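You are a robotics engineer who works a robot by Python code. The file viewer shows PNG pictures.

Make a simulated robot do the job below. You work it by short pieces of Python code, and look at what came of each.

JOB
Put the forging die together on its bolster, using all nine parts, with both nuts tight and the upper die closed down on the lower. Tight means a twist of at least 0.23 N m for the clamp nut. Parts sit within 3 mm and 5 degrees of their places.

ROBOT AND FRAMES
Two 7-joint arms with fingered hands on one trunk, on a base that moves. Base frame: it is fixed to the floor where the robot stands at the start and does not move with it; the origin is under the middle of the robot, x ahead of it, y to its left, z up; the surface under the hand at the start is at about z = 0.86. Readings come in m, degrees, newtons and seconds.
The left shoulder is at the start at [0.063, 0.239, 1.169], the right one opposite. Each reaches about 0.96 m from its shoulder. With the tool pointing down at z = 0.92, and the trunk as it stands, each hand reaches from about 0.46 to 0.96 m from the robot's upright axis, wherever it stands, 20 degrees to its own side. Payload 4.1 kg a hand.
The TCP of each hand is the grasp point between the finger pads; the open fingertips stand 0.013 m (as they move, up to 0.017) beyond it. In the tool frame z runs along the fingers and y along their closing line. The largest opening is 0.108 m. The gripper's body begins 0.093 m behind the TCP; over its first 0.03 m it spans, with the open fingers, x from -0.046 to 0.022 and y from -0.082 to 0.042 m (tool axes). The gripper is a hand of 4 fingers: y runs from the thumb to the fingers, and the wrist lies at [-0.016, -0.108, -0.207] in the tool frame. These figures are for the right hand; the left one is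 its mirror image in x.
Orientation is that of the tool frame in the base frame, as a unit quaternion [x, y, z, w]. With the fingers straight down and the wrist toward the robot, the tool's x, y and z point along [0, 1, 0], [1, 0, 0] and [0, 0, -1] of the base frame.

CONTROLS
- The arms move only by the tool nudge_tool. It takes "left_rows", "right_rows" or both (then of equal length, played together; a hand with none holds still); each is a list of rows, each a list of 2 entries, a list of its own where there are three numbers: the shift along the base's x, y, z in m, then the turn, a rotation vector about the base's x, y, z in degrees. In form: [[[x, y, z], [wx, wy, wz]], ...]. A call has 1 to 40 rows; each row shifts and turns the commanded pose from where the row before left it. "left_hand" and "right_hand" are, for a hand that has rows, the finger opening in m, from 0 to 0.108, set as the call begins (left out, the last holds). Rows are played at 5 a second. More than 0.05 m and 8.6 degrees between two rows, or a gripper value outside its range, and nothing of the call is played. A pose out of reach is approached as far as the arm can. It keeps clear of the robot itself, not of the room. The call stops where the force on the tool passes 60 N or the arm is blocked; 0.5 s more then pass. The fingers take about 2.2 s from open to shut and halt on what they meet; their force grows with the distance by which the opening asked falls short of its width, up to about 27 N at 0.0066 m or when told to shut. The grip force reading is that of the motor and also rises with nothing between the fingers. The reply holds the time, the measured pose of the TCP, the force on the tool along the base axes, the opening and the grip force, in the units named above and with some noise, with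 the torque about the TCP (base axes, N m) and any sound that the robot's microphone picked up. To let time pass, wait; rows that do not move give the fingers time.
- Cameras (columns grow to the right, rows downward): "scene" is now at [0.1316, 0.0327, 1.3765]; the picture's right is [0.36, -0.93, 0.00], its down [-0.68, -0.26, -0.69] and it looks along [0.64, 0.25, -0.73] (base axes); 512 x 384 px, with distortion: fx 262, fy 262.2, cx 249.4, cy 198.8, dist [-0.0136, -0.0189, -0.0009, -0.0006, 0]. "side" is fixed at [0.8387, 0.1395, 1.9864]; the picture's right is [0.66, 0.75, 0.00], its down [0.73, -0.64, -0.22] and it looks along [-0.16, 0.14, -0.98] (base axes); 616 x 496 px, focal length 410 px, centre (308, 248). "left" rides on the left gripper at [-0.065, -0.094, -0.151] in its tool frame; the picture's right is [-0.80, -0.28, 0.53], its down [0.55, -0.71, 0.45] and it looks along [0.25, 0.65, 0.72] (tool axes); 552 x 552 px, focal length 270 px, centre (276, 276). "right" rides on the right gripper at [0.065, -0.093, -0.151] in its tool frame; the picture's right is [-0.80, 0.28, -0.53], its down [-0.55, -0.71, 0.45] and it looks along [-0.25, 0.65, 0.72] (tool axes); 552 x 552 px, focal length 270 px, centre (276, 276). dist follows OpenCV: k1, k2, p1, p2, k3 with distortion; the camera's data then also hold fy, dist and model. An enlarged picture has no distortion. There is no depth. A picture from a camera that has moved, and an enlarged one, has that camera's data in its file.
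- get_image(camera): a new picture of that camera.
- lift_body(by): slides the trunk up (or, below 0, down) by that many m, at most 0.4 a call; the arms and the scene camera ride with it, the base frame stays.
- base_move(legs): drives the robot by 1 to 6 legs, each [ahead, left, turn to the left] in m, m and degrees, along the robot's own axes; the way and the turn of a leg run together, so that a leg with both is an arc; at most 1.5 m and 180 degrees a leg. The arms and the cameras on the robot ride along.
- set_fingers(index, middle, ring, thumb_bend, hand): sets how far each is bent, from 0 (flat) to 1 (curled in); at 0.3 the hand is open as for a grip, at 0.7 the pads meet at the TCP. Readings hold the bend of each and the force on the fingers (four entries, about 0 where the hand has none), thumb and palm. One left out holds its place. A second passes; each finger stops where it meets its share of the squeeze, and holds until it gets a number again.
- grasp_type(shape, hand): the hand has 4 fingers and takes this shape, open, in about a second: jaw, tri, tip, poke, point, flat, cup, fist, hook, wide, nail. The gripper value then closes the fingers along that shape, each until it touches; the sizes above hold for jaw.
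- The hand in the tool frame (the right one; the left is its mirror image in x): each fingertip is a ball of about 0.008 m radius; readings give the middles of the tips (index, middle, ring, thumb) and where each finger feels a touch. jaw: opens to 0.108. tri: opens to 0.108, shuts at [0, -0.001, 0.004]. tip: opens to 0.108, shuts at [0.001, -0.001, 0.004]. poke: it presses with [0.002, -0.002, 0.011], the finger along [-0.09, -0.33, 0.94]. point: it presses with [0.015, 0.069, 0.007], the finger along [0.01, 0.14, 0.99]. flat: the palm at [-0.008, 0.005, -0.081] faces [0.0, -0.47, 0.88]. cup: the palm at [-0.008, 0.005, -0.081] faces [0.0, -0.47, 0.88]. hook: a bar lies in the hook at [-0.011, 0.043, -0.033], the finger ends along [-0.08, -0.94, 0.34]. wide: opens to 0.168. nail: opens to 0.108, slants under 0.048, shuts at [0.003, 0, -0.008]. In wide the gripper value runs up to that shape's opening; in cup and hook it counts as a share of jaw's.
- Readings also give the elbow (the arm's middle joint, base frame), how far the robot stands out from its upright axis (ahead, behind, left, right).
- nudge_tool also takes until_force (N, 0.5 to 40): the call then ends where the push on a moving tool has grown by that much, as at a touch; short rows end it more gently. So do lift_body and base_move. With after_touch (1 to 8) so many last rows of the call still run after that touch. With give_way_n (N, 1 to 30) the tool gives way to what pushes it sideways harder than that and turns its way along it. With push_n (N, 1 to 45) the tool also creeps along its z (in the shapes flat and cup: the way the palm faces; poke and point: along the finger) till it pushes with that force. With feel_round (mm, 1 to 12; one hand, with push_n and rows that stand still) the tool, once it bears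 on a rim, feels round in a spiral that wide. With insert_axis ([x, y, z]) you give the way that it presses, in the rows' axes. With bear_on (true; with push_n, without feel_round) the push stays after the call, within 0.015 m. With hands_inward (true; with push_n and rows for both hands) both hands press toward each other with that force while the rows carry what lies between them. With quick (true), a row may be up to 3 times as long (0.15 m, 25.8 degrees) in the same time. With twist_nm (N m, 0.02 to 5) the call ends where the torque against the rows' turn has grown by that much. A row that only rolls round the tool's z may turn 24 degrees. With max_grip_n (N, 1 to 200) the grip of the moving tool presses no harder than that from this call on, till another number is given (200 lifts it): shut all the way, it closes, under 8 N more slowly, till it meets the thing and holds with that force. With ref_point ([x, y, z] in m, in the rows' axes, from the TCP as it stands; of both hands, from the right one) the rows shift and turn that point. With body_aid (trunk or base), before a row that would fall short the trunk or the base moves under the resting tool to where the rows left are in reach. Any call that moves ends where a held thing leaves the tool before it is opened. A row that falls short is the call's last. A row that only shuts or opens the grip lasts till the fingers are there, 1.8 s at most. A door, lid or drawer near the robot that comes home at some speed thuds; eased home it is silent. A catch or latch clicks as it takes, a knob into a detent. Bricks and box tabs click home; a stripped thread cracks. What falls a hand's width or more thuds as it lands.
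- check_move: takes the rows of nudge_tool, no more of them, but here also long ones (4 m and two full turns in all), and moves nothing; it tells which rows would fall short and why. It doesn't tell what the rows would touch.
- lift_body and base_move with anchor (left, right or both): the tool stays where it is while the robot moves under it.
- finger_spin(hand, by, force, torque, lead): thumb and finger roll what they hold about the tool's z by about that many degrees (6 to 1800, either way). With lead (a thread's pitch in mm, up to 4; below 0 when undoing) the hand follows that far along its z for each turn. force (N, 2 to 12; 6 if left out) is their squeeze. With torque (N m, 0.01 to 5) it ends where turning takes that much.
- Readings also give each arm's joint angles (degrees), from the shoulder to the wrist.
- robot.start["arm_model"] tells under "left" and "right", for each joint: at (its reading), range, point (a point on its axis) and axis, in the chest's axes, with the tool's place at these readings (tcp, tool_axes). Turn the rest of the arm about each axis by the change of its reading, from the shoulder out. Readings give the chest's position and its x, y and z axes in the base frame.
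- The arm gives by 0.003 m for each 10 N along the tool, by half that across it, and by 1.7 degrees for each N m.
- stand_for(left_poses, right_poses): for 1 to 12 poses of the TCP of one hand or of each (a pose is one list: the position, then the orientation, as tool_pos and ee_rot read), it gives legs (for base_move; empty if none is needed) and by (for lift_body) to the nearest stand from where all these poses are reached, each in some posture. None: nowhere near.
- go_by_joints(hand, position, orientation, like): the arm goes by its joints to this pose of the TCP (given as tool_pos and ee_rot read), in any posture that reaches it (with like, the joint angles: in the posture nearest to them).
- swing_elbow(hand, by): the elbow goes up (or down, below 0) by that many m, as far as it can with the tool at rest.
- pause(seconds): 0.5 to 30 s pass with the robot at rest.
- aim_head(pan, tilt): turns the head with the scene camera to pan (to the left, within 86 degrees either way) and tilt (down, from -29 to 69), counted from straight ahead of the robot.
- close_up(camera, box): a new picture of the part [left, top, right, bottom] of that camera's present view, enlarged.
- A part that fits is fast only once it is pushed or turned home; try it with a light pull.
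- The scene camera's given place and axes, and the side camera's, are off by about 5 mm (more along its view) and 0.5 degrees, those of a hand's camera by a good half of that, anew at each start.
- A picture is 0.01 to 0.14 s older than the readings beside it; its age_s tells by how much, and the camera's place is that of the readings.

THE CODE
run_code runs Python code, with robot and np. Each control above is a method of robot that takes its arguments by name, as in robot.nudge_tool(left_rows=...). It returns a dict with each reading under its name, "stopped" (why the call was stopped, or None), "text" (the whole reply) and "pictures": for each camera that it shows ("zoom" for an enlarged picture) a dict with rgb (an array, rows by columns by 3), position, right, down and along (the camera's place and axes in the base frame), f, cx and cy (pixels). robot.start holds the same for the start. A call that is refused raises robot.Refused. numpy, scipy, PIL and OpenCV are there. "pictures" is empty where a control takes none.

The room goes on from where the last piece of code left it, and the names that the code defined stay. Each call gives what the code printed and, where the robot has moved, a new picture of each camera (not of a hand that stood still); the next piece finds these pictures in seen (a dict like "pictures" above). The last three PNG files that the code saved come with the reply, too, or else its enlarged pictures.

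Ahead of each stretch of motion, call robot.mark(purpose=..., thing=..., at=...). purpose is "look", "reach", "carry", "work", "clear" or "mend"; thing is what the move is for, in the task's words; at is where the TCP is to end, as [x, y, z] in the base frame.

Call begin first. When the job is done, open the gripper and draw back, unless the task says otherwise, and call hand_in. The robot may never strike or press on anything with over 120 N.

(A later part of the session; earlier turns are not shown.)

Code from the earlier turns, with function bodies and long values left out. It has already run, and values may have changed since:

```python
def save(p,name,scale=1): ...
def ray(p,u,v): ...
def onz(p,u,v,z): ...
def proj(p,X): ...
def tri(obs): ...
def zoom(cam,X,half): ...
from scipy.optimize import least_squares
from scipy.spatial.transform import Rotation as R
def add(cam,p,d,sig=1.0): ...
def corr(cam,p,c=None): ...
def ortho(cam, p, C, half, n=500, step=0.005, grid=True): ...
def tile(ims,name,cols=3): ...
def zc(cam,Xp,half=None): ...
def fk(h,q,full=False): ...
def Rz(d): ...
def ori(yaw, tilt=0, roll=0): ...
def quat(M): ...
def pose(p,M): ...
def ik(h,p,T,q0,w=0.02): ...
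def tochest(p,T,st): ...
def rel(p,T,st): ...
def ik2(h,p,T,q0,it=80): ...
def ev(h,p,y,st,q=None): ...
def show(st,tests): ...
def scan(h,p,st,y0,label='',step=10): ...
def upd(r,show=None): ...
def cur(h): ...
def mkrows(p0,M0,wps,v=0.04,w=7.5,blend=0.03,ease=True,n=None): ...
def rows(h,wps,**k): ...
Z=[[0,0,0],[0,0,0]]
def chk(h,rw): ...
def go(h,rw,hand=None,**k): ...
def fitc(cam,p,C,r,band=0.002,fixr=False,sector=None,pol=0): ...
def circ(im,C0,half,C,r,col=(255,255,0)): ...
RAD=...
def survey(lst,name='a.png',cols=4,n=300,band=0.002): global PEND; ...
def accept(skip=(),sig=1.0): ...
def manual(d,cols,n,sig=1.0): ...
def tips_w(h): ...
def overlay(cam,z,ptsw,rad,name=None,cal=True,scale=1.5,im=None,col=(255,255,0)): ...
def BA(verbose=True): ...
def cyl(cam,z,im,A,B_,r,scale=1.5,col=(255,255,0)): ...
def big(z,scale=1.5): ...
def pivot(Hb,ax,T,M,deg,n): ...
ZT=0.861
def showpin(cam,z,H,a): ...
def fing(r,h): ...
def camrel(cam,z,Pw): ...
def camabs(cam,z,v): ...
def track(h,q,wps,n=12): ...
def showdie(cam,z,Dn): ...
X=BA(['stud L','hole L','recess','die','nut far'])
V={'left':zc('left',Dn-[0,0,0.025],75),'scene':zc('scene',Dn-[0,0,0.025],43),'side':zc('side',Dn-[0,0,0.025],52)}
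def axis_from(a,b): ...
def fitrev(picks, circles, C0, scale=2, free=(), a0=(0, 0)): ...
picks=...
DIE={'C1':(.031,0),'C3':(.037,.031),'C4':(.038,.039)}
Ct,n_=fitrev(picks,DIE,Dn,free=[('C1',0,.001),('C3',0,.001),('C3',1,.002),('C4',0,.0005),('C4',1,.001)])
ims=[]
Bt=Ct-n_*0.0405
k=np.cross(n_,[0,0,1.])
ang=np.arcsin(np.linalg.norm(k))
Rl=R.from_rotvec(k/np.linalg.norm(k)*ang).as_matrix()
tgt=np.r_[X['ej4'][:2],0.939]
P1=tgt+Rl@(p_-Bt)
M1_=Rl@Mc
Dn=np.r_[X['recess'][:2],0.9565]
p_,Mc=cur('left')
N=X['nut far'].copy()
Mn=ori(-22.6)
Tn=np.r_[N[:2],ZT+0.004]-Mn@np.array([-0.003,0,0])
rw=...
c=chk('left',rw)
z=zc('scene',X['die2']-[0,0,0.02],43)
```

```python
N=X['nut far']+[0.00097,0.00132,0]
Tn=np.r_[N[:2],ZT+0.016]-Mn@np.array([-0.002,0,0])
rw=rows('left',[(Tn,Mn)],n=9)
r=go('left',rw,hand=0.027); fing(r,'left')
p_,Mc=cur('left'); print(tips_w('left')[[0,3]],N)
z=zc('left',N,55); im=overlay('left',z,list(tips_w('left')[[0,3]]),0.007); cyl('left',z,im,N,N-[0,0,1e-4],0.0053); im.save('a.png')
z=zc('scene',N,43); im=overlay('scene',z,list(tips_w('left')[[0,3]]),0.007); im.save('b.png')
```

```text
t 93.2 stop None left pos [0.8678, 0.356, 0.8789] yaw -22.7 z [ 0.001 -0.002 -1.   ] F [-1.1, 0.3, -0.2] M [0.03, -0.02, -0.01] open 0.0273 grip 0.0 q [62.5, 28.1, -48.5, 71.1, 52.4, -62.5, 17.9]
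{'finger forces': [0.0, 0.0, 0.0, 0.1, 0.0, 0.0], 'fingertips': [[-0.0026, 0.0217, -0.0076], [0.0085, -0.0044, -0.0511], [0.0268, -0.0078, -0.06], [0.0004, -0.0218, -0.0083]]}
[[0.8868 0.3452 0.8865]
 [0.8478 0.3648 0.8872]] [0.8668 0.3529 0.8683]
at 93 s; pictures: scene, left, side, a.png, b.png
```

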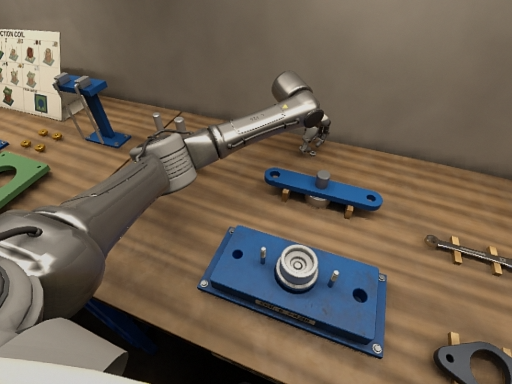

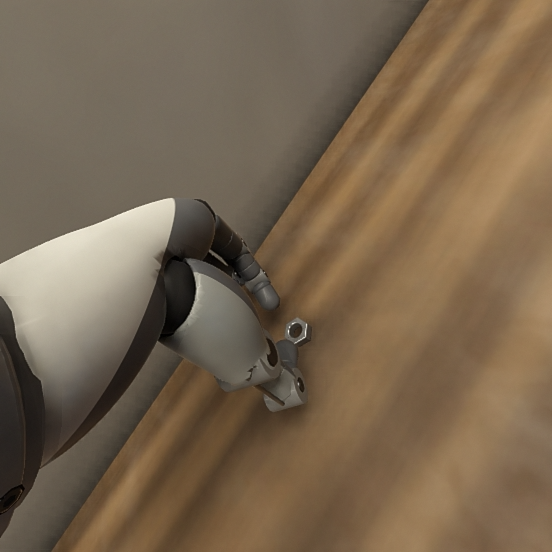

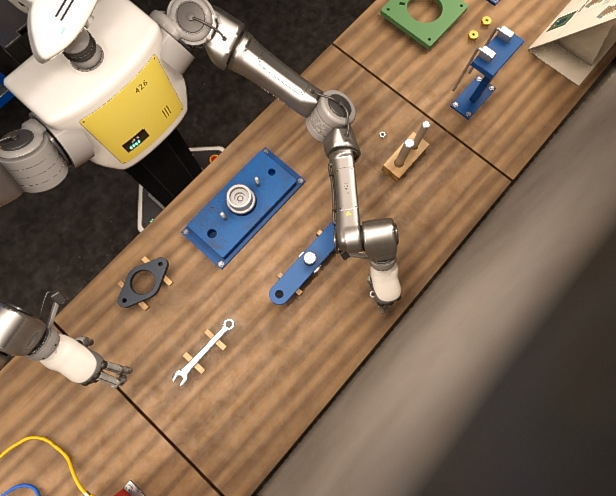

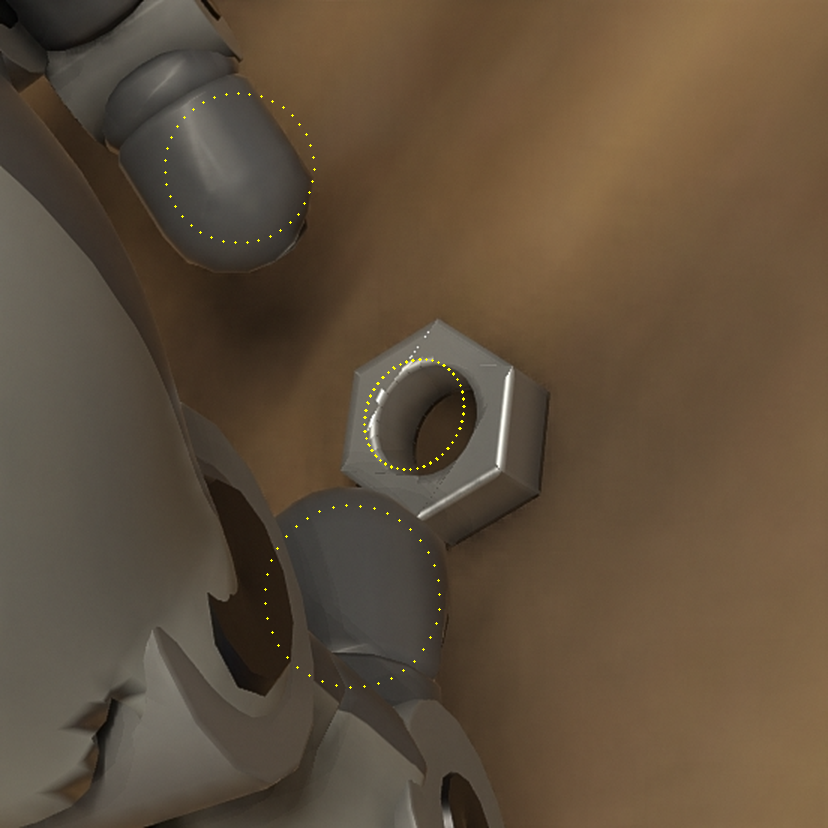

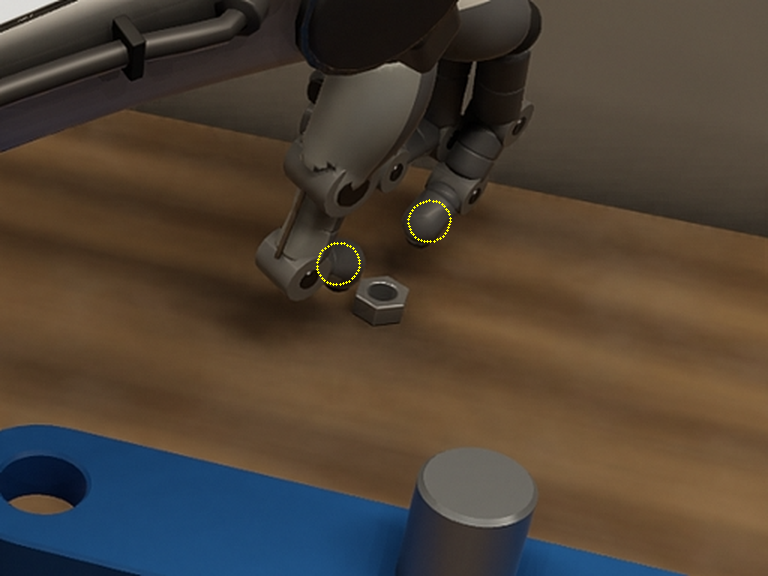

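```python
rw=[[[-0.001,-0.0018,-0.005],[0,0,0]],[[0,0,-0.005],[0,0,0]],[[0,0,-0.004],[0,0,0]],[[0,0,-0.003],[0,0,0]],[[0,0,-0.002],[0,0,0]]]
r=go('left',rw,until_force=2.5); fing(r,'left')
print(tips_w('left')[[0,3]])
z=zc('left',N,55); im=overlay('left',z,list(tips_w('left')[[0,3]]),0.007); cyl('left',z,im,N,N-[0,0,1e-4],0.0053); im.save('a.png')
z=zc('scene',N,43); im=overlay('scene',z,list(tips_w('left')[[0,3]]),0.007); im.save('b.png')
```

```text
t 95.0 stop stopped in row 5 (left hand): the force on the tool changed by as much as was asked; the commanded pose now lies on the row's line, as far along as the tool got left pos [0.8664, 0.3535, 0.8611] yaw -22.7 z [ 0.001 -0.002 -1.   ] F [0.1, -0.1, 1.9] M [-0.02, -0.02, 0.0] open 0.0266 grip 0.1 q [61.4, 27.3, -49.0, 70.2, 51.4, -61.1, 17.7]
{'finger forces': [1.6, 0.0, 0.0, 0.1, 0.0, 0.0], 'fingertips': [[-0.0009, 0.0208, -0.008], [0.0085, -0.0044, -0.0511], [0.0268, -0.0078, -0.06], [0.0004, -0.0218, -0.0083]], 'touch': [[-0.004, 0.0177, 0.001], None, None, None]}
[[0.8852 0.3446 0.8691]
 [0.8464 0.3623 0.8694]]
at 95 s; pictures: scene, left, side, a.png, b.png
```

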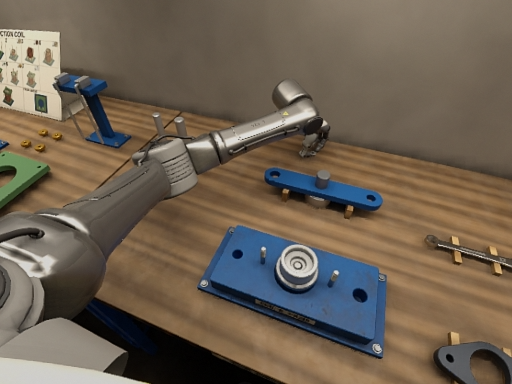

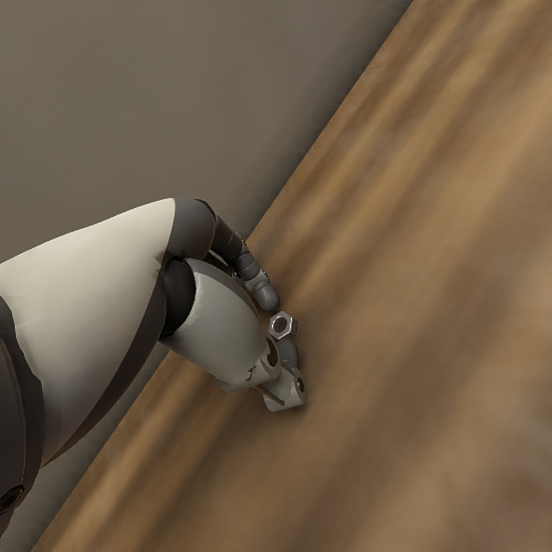

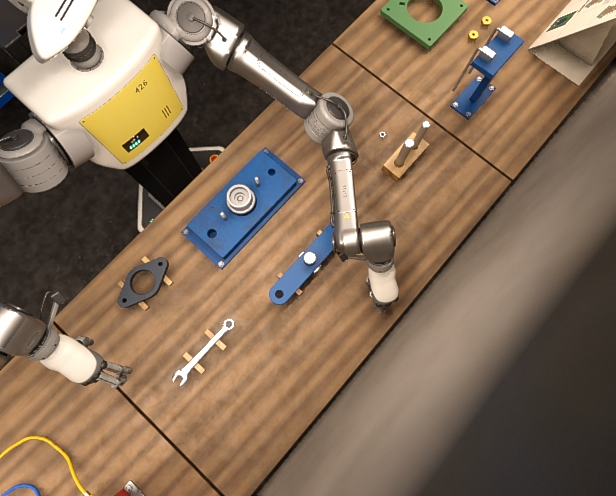

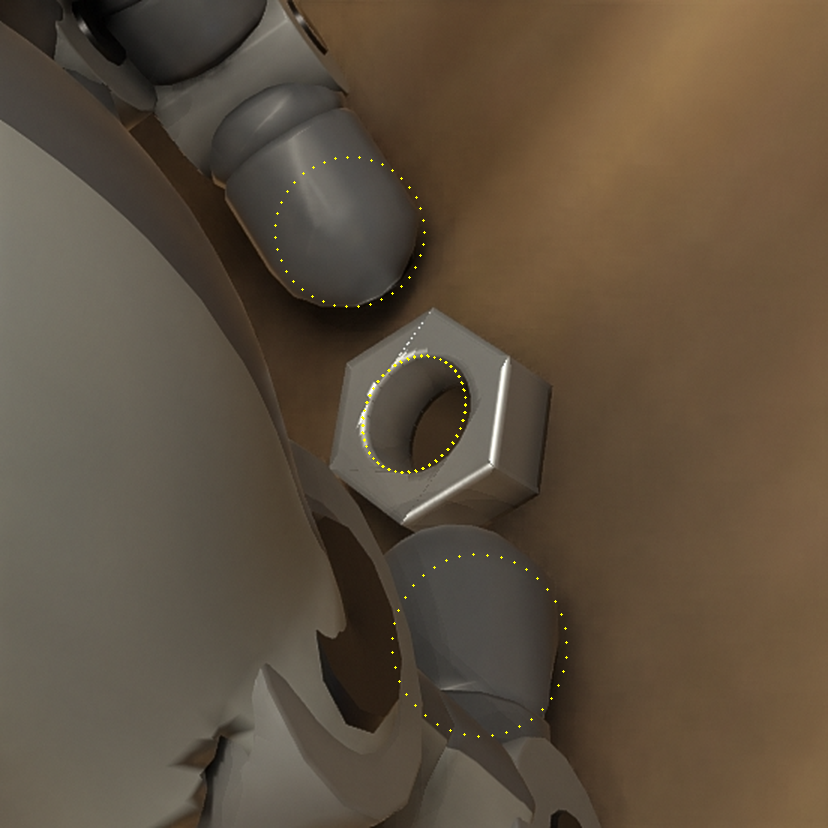

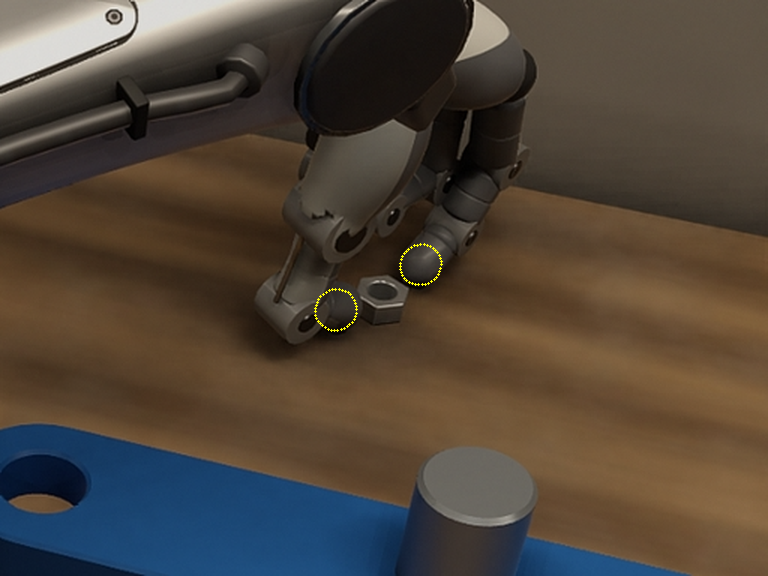

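```python
ZT=0.860
r=go('left',[Z]*6,hand=0.0,max_grip_n=5,push_n=3); fing(r,'left')
z=zc('left',N,55); im=big(z); cyl('left',z,im,N,N-[0,0,1e-4],0.0053); im.save('a.png')
if r['left_finger forces'][0]>1.5:
    robot.mark(purpose='carry',thing='clamp nut',at=[0.4319,0.3135,0.955])
    r=go('left',[[[0,0,0.004],[0,0,0]],[[0,0,0.008],[0,0,0]],[[0,0,0.008],[0,0,0]]]); fing(r,'left')
p_,Mc=cur('left')
z=zc('left',p_+[0,0,0.004],46); save(z,'b.png',1.5); z=zc('scene',p_,43); save(z,'c.png',2)
```

```text
t 97.8 stop None left pos [0.8672, 0.3549, 0.8603] yaw -22.4 z [-0.002  0.003 -1.   ] F [1.2, -0.4, 3.1] M [-0.05, -0.03, 0.01] open 0.0139 grip 4.5 q [61.4, 27.3, -49.1, 70.3, 51.0, -61.4, 18.1]
{'mean force': [0.39, -0.11, 3.28], 'finger forces': [6.2, 0.0, 0.1, 0.1, 4.4, 0.0], 'fingertips': [[-0.0017, 0.0142, -0.0081], [0.0086, -0.0026, -0.061], [0.0278, -0.0049, -0.0701], [-0.0001, -0.0142, -0.0091]], 'touch': [[-0.0038, 0.0091, -0.0055], None, None, [-0.0008, -0.0087, -0.0061]]}
t 98.6 stop None left pos [0.8673, 0.3548, 0.8786] yaw -22.4 z [-0.004  0.002 -1.   ] F [0.7, 0.4, -1.0] M [0.0, -0.04, -0.02] open 0.0125 grip 5.2 q [62.4, 27.9, -48.4, 71.4, 51.6, -63.2, 18.5]
{'finger forces': [2.9, 0.1, 0.0, 0.0, 3.2, 0.1], 'fingertips': [[-0.0019, 0.0126, -0.0074], [0.0086, -0.0026, -0.061], [0.0278, -0.0049, -0.0701], [-0.0003, -0.0145, -0.0088]], 'touch': [[-0.0024, 0.0091, -0.0052], None, None, [0.0011, -0.0091, -0.0023]]}
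at 99 s; pictures: scene, left, side, a.png, b.png, c.png
```

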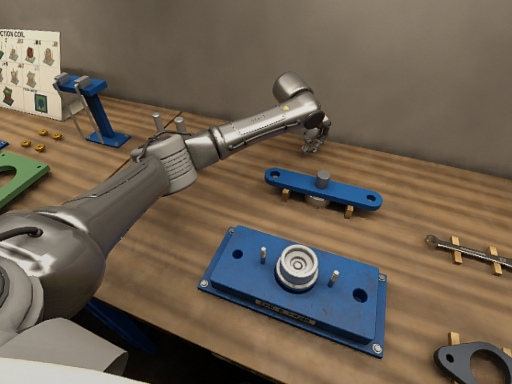

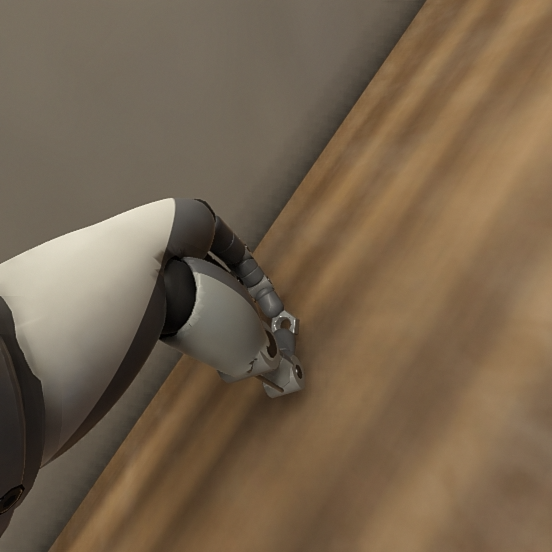

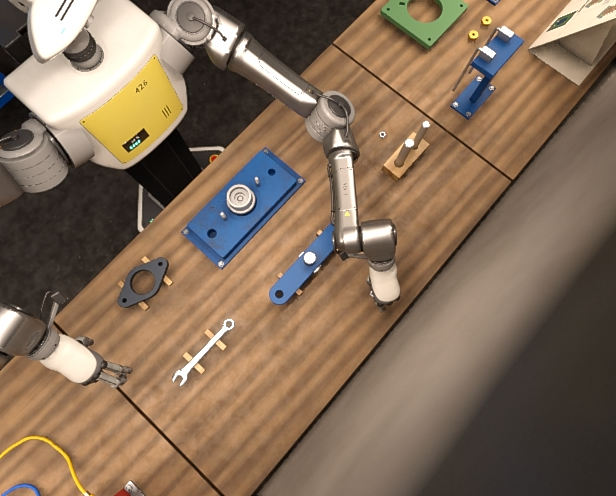

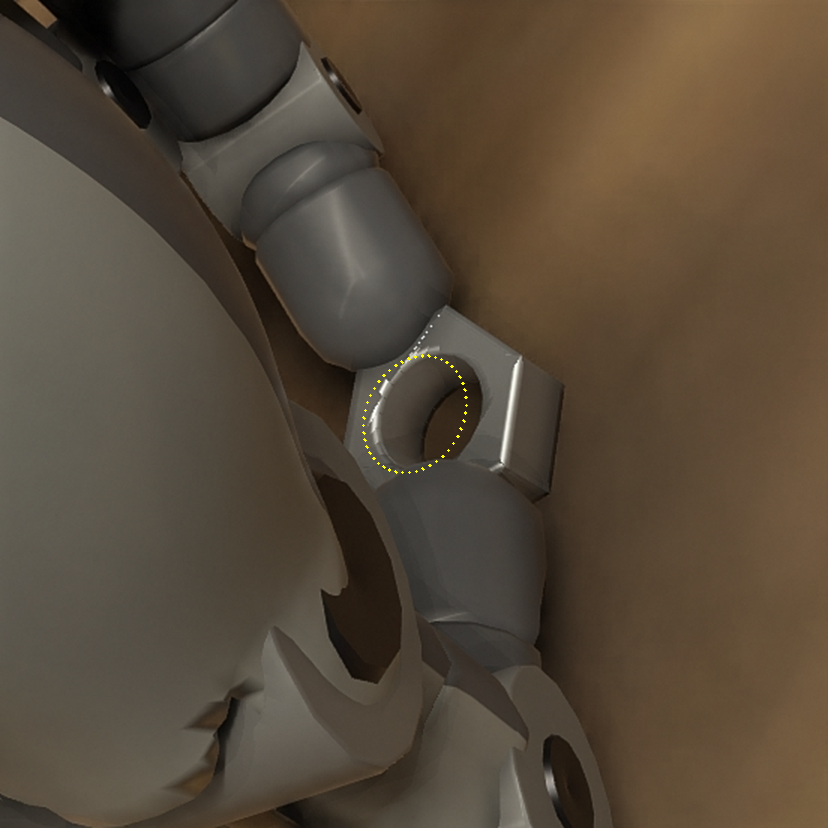

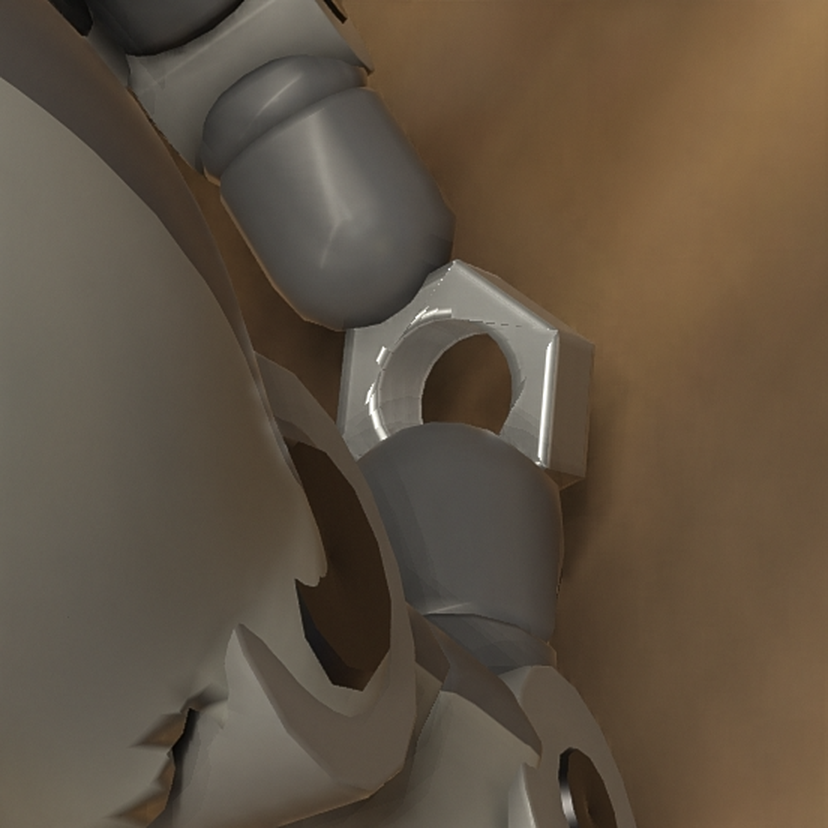

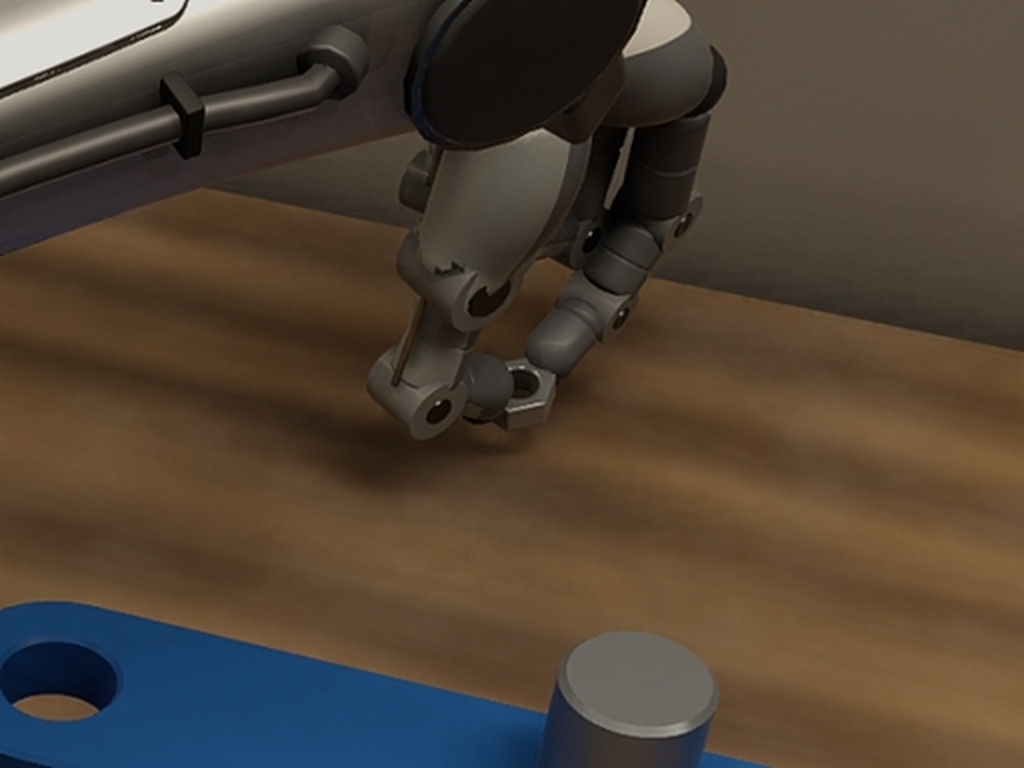

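```python
def hexpts(rc=0.0097,hh=0.008):
    a=np.radians(np.arange(6)*60.); T_=np.stack([rc*np.cos(a),rc*np.sin(a),0*a],1); return T_,T_-[0,0,hh]
def fitnut(views,C0,yaw0,scale=1.5,rc=0.0097,hh=0.008,zprior=None):
    Tt,Bb=hexpts(rc,hh)
    def f(x):
        Rm=R.from_rotvec([x[3],x[4],0]).as_matrix()@Rz(np.degrees(x[5])); r=[]
        for cam,z,d,sc in views:
            q=corr(cam,z)
            for k,uv in d.items():
                P_=Tt[k] if k<6 else Bb[k-10]
                w=x[:3]+Rm@P_; r+=list((proj(q,w)[0]-np.array(uv)/sc)*np.linalg.norm(w-q['position'])/q['f']*1000)
        if zprior: r.append((x[2]-zprior[0])/zprior[1]*0.1)
        return r
    s=least_squares(f,np.r_[C0,0,0,np.radians(yaw0)],x_scale=[1e-3]*3+[.05]*3); Rm=R.from_rotvec([s.x[3],s.x[4],0]).as_matrix()@Rz(np.degrees(s.x[5]))
    print('top',s.x[:3],'axis',Rm[:,2],'tilt %.1f'%np.degrees(np.arccos(Rm[2,2])),'yaw %.1f'%np.degrees(s.x[5]),'rms mm %.2f'%np.sqrt(np.mean(s.fun**2)))
    return s.x[:3],Rm
# corner 0 = left-far (toward +x,+7deg); seen from above, counterclockwise
zb=zc('left',p_+[0,0,0.004],46)
Nt,Rn=fitnut([('left',zb,{0:(350,328),5:(457,262),4:(556,331),3:(545,465),14:(595,345),13:(584,478)},1.5)],p_+[0,0,0.006],7,zprior=(p_[2]+0.005,0.001))
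print('tool',Mc.T@(Nt-p_),Mc.T@Rn[:,2])
```

```text
top [0.8662 0.3521 0.8827] axis [-0.215   0.0579  0.9749] tilt 12.9 yaw 6.0 rms mm 0.10
tool [-0.0029 -0.     -0.0041] [-0.028  -0.2252 -0.9739]
at 99 s; pictures: 601_zoom.png
```

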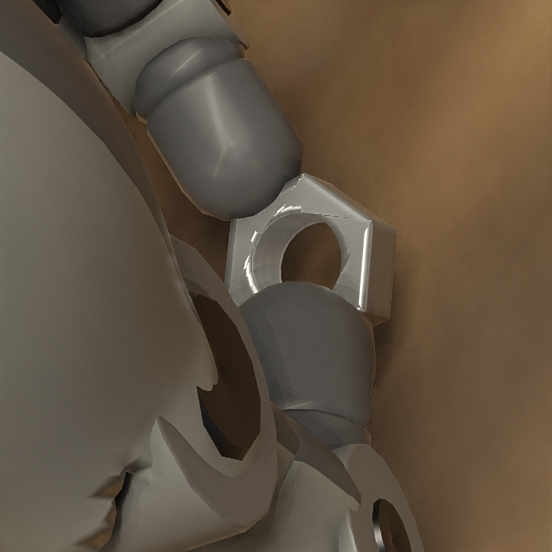

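```python
def cu(cam,box): return robot.close_up(camera=cam,box=box)['pictures']['zoom']
NB=[238,280,330,372]
za=cu('left',NB)
r=upd(robot.pause(seconds=2),'left'); fing(r,'left')
zb=cu('left',NB)
tile([big(za,1.2),big(zb,1.2)],'a.png',2)
```

```text
t 100.6 stop None left pos [0.8676, 0.355, 0.8784] yaw -22.4 z [-0.004  0.002 -1.   ] F [0.6, 0.4, -0.2] M [0.0, 0.0, 0.01] open 0.0113 grip 5.8 q [62.4, 27.9, -48.4, 71.3, 51.7, -63.1, 18.5]
{'mean force': [0.23, -0.04, -0.29], 'finger forces': [4.0, 0.0, 0.1, 0.0, 4.5, 0.0], 'fingertips': [[-0.0029, 0.0126, -0.0085], [0.0086, -0.0026, -0.061], [0.0278, -0.0049, -0.0701], [-0.0003, -0.0145, -0.0088]], 'touch': [[-0.0009, 0.0084, -0.0041], None, None, [0.0009, -0.009, -0.0011]]}
at 101 s; pictures: scene, side, a.png
```

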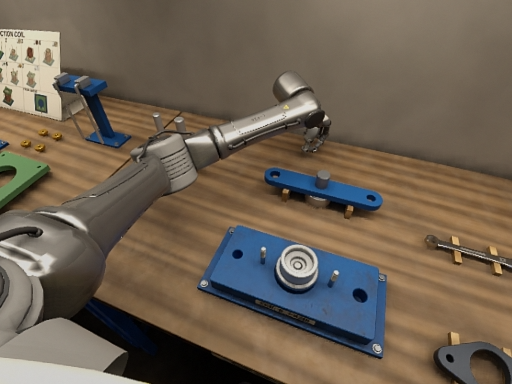

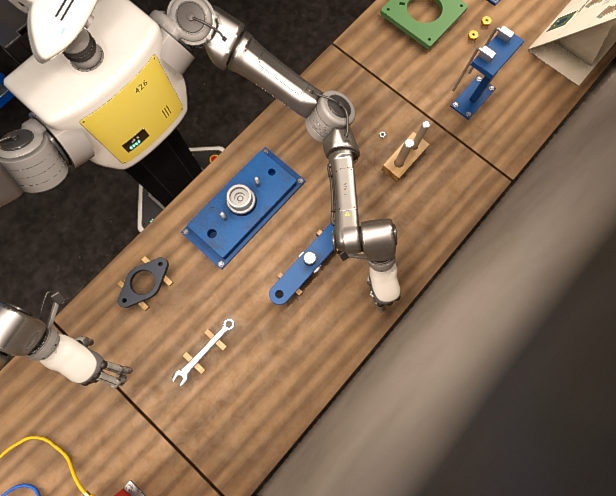

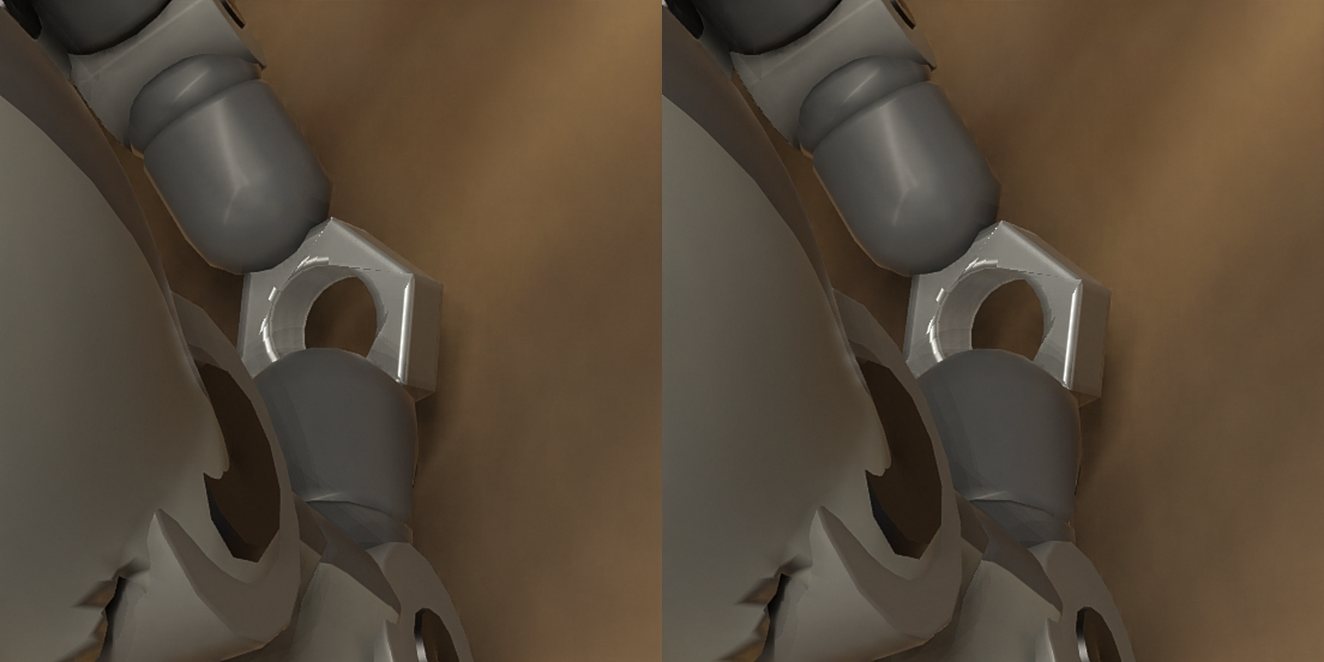

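```python
import os,glob
fs=sorted(glob.glob('*_left.png')+glob.glob('*_right.png'),key=os.path.getmtime); print(fs[-60:]); print(len(os.listdir('.')), [f for f in os.listdir('.') if not f.endswith('.png')][:10])
```

```text
[]
10 ['now.json', '.link', '.new', '.mark', '.shown', 'printed.txt', 'pics']
at 101 s; pictures: none, as the robot has not moved
```

```python
robot.mark(purpose='mend',thing='clamp nut',at=[0.867,0.354,0.871])
r=go('left',[[[0,0,-0.006],[0,0,0]],[[0,0,-0.004],[0,0,0]],[[0,0,-0.002],[0,0,0]]]); fing(r,'left')
r=go('left',[Z,Z,[[0,0,0.004],[0,0,0]],[[0,0,0.01],[0,0,0]]],hand=0.03)
r=upd(robot.grasp_type(shape='tip',hand='left'),'left'); fing(r,'left')
X['n1']=N.copy(); RAD['n1']=0.0075
survey([('left','n1'),('scene','n1')],cols=2,n=400)
```

```text
t 101.7 stop None left pos [0.8663, 0.355, 0.866] yaw -22.4 z [-0.004  0.002 -1.   ] F [-0.1, 0.0, -0.1] M [0.01, -0.03, 0.0] open 0.0113 grip 5.2 q [61.7, 27.5, -48.7, 70.7, 51.1, -62.2, 18.2]
{'finger forces': [4.0, 0.0, 0.1, 0.0, 4.5, 0.0], 'fingertips': [[-0.0029, 0.0126, -0.0085], [0.0086, -0.0026, -0.061], [0.0278, -0.0049, -0.0701], [-0.0003, -0.0145, -0.0088]], 'touch': [[-0.0017, 0.0077, -0.0038], None, None, [0.0014, -0.0099, -0.0011]]}
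t 104.1 stop None left pos [0.867, 0.3541, 0.8802] yaw -22.4 z [-0.004  0.002 -1.   ] F [-0.6, 0.0, 0.4] M [-0.02, 0.01, 0.02] open 0.0298 grip 0.1 q [62.5, 28.0, -48.2, 71.6, 51.6, -63.5, 18.5]
t 105.0 stop None left pos [0.8671, 0.354, 0.8802] yaw -22.4 z [-0.004  0.002 -1.   ] F [0.2, 0.1, -0.3] M [0.02, -0.01, -0.02] open 0.1019 grip 0.1 q [62.5, 28.0, -48.2, 71.6, 51.7, -63.5, 18.5]
{'finger forces': [0.1, 0.0, 0.0, 0.1, 0.0, 0.0], 'fingertips': [[-0.0003, 0.061, 0.0032], [0.0087, -0.0033, -0.051], [0.0279, -0.0084, -0.0599], [0.007, -0.0602, 0.0021]]}
0 left n1 d [-1.83  1.79] r 7.23
1 scene n1 d [-2.34  1.76] r 7.44
at 105 s; pictures: scene, left, side, a.png
```

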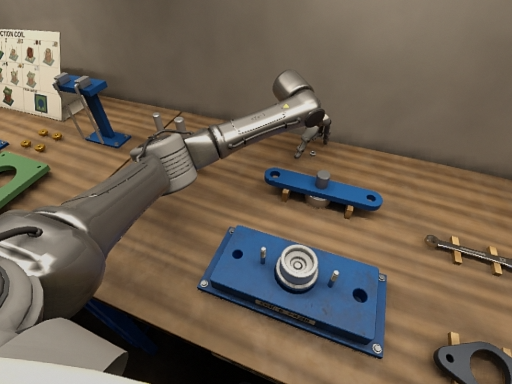

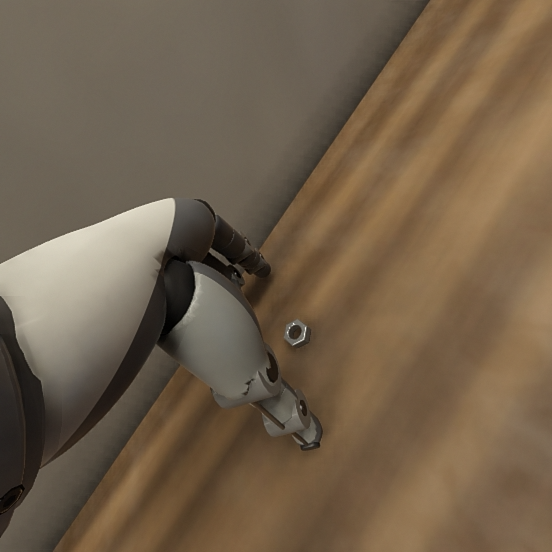

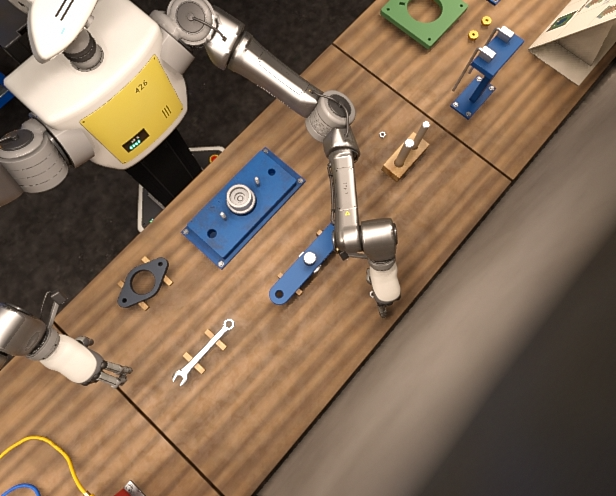

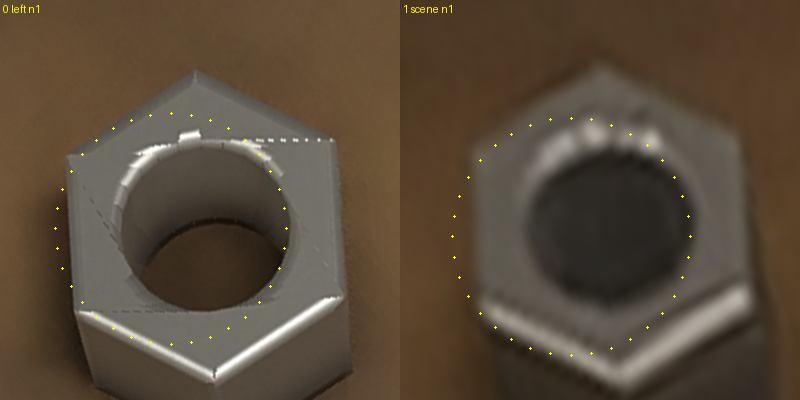

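```python
N=X['n1']+[-0.00165,-0.00035,0]; Mn=ori(-26.5)
Tn=np.r_[N[:2],0.876]-Mn@np.array([-0.0006,-0.001,0])
rw=rows('left',[(Tn,Mn)],n=8,ease=False)
r=go('left',rw,hand=0.026); fing(r,'left')
r=go('left',[[[0,0,-0.002],[0,0,0]]]*4,until_force=1.8); fing(r,'left')
p_,Mc=cur('left'); print(tips_w('left')[[0,3]],Mc.T@(N-p_))
z=zc('left',N,55); im=overlay('left',z,list(tips_w('left')[[0,3]]),0.007); cyl('left',z,im,N,N-[0,0,1e-4],0.0053); im.save('a.png')
z=zc('scene',N,43); save(z,'b.png',2)
```

```text
t 109.4 stop None left pos [0.8661, 0.3536, 0.8767] yaw -26.5 z [-0.002 -0.004 -1.   ] F [-0.7, 0.1, 0.1] M [0.0, 0.02, -0.02] open 0.0288 grip 4.1 q [62.5, 28.1, -47.9, 70.7, 55.1, -62.2, 13.0]
{'finger forces': [0.0, 0.0, 0.0, 0.1, 0.0, 0.0], 'fingertips': [[-0.0007, 0.0172, 0.0029], [0.0086, -0.0039, -0.052], [0.0264, -0.0073, -0.0604], [0.0014, -0.0213, 0.0021]]}
t 110.6 stop stopped in row 4 (left hand): the force on the tool changed by as much as was asked; the commanded pose now lies on the row's line, as far along as the tool got left pos [0.8673, 0.3523, 0.873] yaw -26.5 z [-0.002 -0.004 -1.   ] F [0.4, -0.4, -0.1] M [-0.02, 0.0, 0.0] open 0.0253 grip 0.0 q [62.3, 27.9, -47.9, 70.4, 54.9, -61.9, 12.8]
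{'finger forces': [0.3, 0.0, 0.0, 0.1, 0.0, 0.1], 'fingertips': [[-0.0002, 0.0197, 0.0034], [0.0095, -0.0037, -0.0509], [0.0283, -0.0079, -0.0597], [0.0012, -0.0222, 0.0031]]}
[[0.8848 0.3433 0.8696]
 [0.848  0.3633 0.8699]] [-0.0007 -0.002   0.0047]
at 111 s; pictures: scene, left, side, a.png, b.png
```

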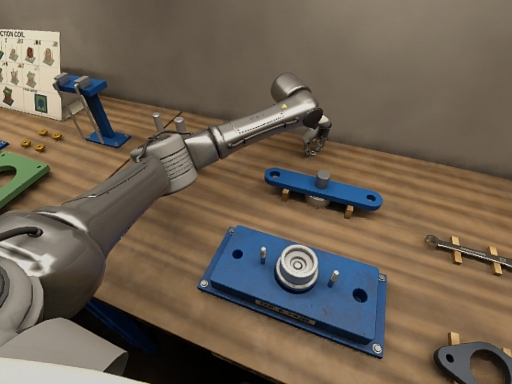

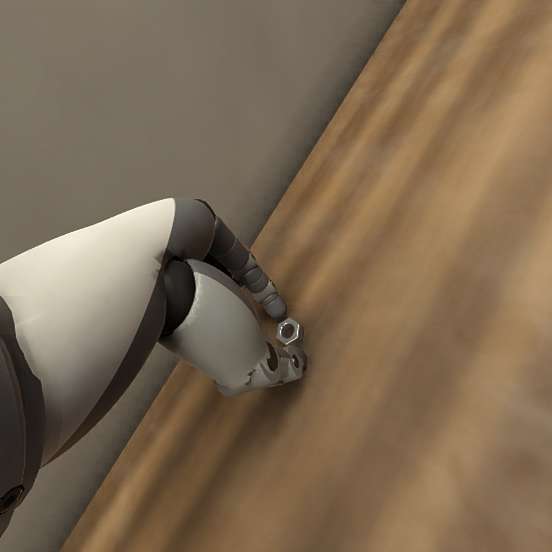

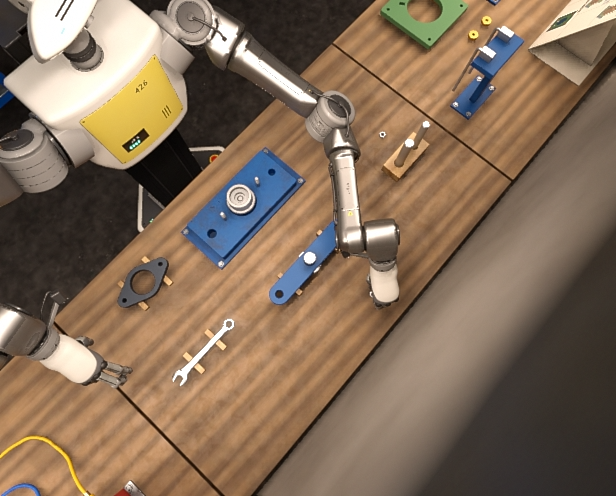

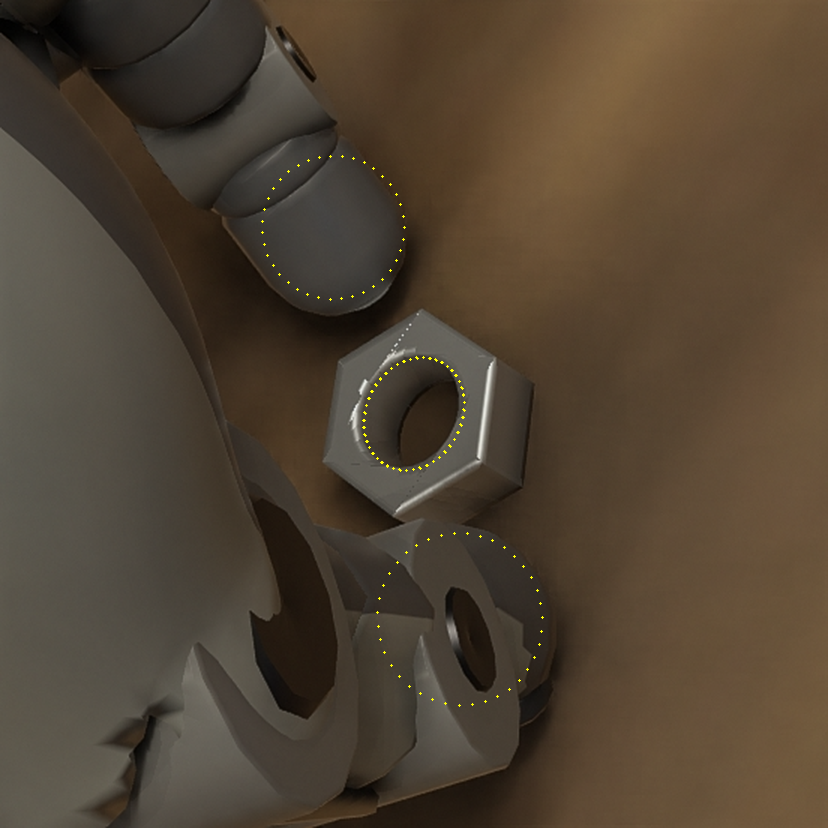

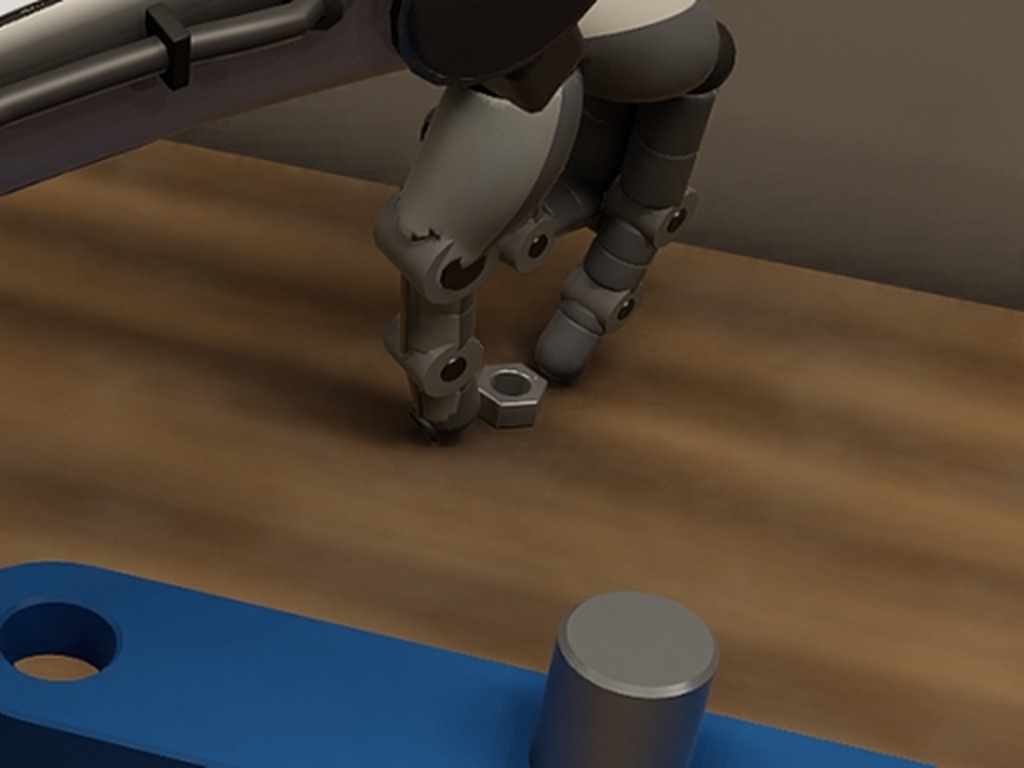

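```python
r=go('left',[[[-0.0005,0.0002,-0.0008],[0,0,0]]]+[Z]*9,hand=0.0,max_grip_n=5); fing(r,'left')
K1=cu('left',NB)
r=go('left',[[[0,0,0.002],[0,0,0]],[[0,0,0.004],[0,0,0]],[[0,0,0.004],[0,0,0]]]); fing(r,'left')
K2=cu('left',NB)
r=upd(robot.pause(seconds=2),'left'); fing(r,'left')
K3=cu('left',NB)
tile([big(k,1.0) for k in (K1,K2,K3)],'a.png',3)
z=zc('scene',cur('left')[0],43); save(z,'b.png',2)
```

```text
t 113.4 stop None left pos [0.8668, 0.3524, 0.873] yaw -26.5 z [-0.002 -0.004 -1.   ] F [-0.2, 0.1, 2.3] M [-0.02, -0.01, 0.01] open 0.0124 grip 4.7 q [62.3, 27.9, -47.9, 70.4, 54.9, -61.9, 12.8]
{'mean force': [0.22, 0.22, 1.47], 'finger forces': [5.3, 0.0, 0.0, 0.0, 4.9, 0.0], 'fingertips': [[-0.0013, 0.0131, 0.0037], [0.0083, -0.0031, -0.0621], [0.0272, -0.0058, -0.0698], [0.0, -0.0152, 0.0027]], 'touch': [[-0.0011, 0.0096, 0.0054], None, None, [-0.0005, -0.0093, 0.0057]]}
t 114.9 stop stopped in row 3 (left hand): the held thing left the tool; the commanded pose is now the measured one left pos [0.8653, 0.3523, 0.8825] yaw -26.5 z [-0.002 -0.004 -1.   ] F [-0.4, 0.2, 0.3] M [-0.01, 0.0, -0.01] open 0.0001 grip 4.3 q [62.8, 28.2, -47.6, 71.0, 55.2, -62.8, 13.1]
{'finger forces': [0.0, 0.0, 0.0, 0.0, 0.0, 0.1], 'fingertips': [[-0.0025, 0.006, 0.0048], [0.0088, -0.0041, -0.0507], [0.0266, -0.0075, -0.0598], [-0.0006, -0.0079, 0.0034]]}
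t 116.9 stop None left pos [0.8653, 0.3522, 0.8825] yaw -26.5 z [-0.002 -0.004 -1.   ] F [-0.2, 0.4, -1.0] M [0.02, -0.03, 0.04] open 0.0001 grip 5.2 q [62.8, 28.2, -47.6, 71.0, 55.2, -62.8, 13.1]
{'mean force': [0.14, 0.09, -0.03], 'finger forces': [0.0, 0.0, 0.1, 0.0, 0.0, 0.1], 'fingertips': [[-0.0019, 0.0033, 0.0036], [0.0089, -0.0038, -0.0596], [0.0263, -0.0061, -0.067], [-0.0006, -0.009, 0.0044]]}
at 118 s; pictures: scene, left, side, a.png, b.png
```

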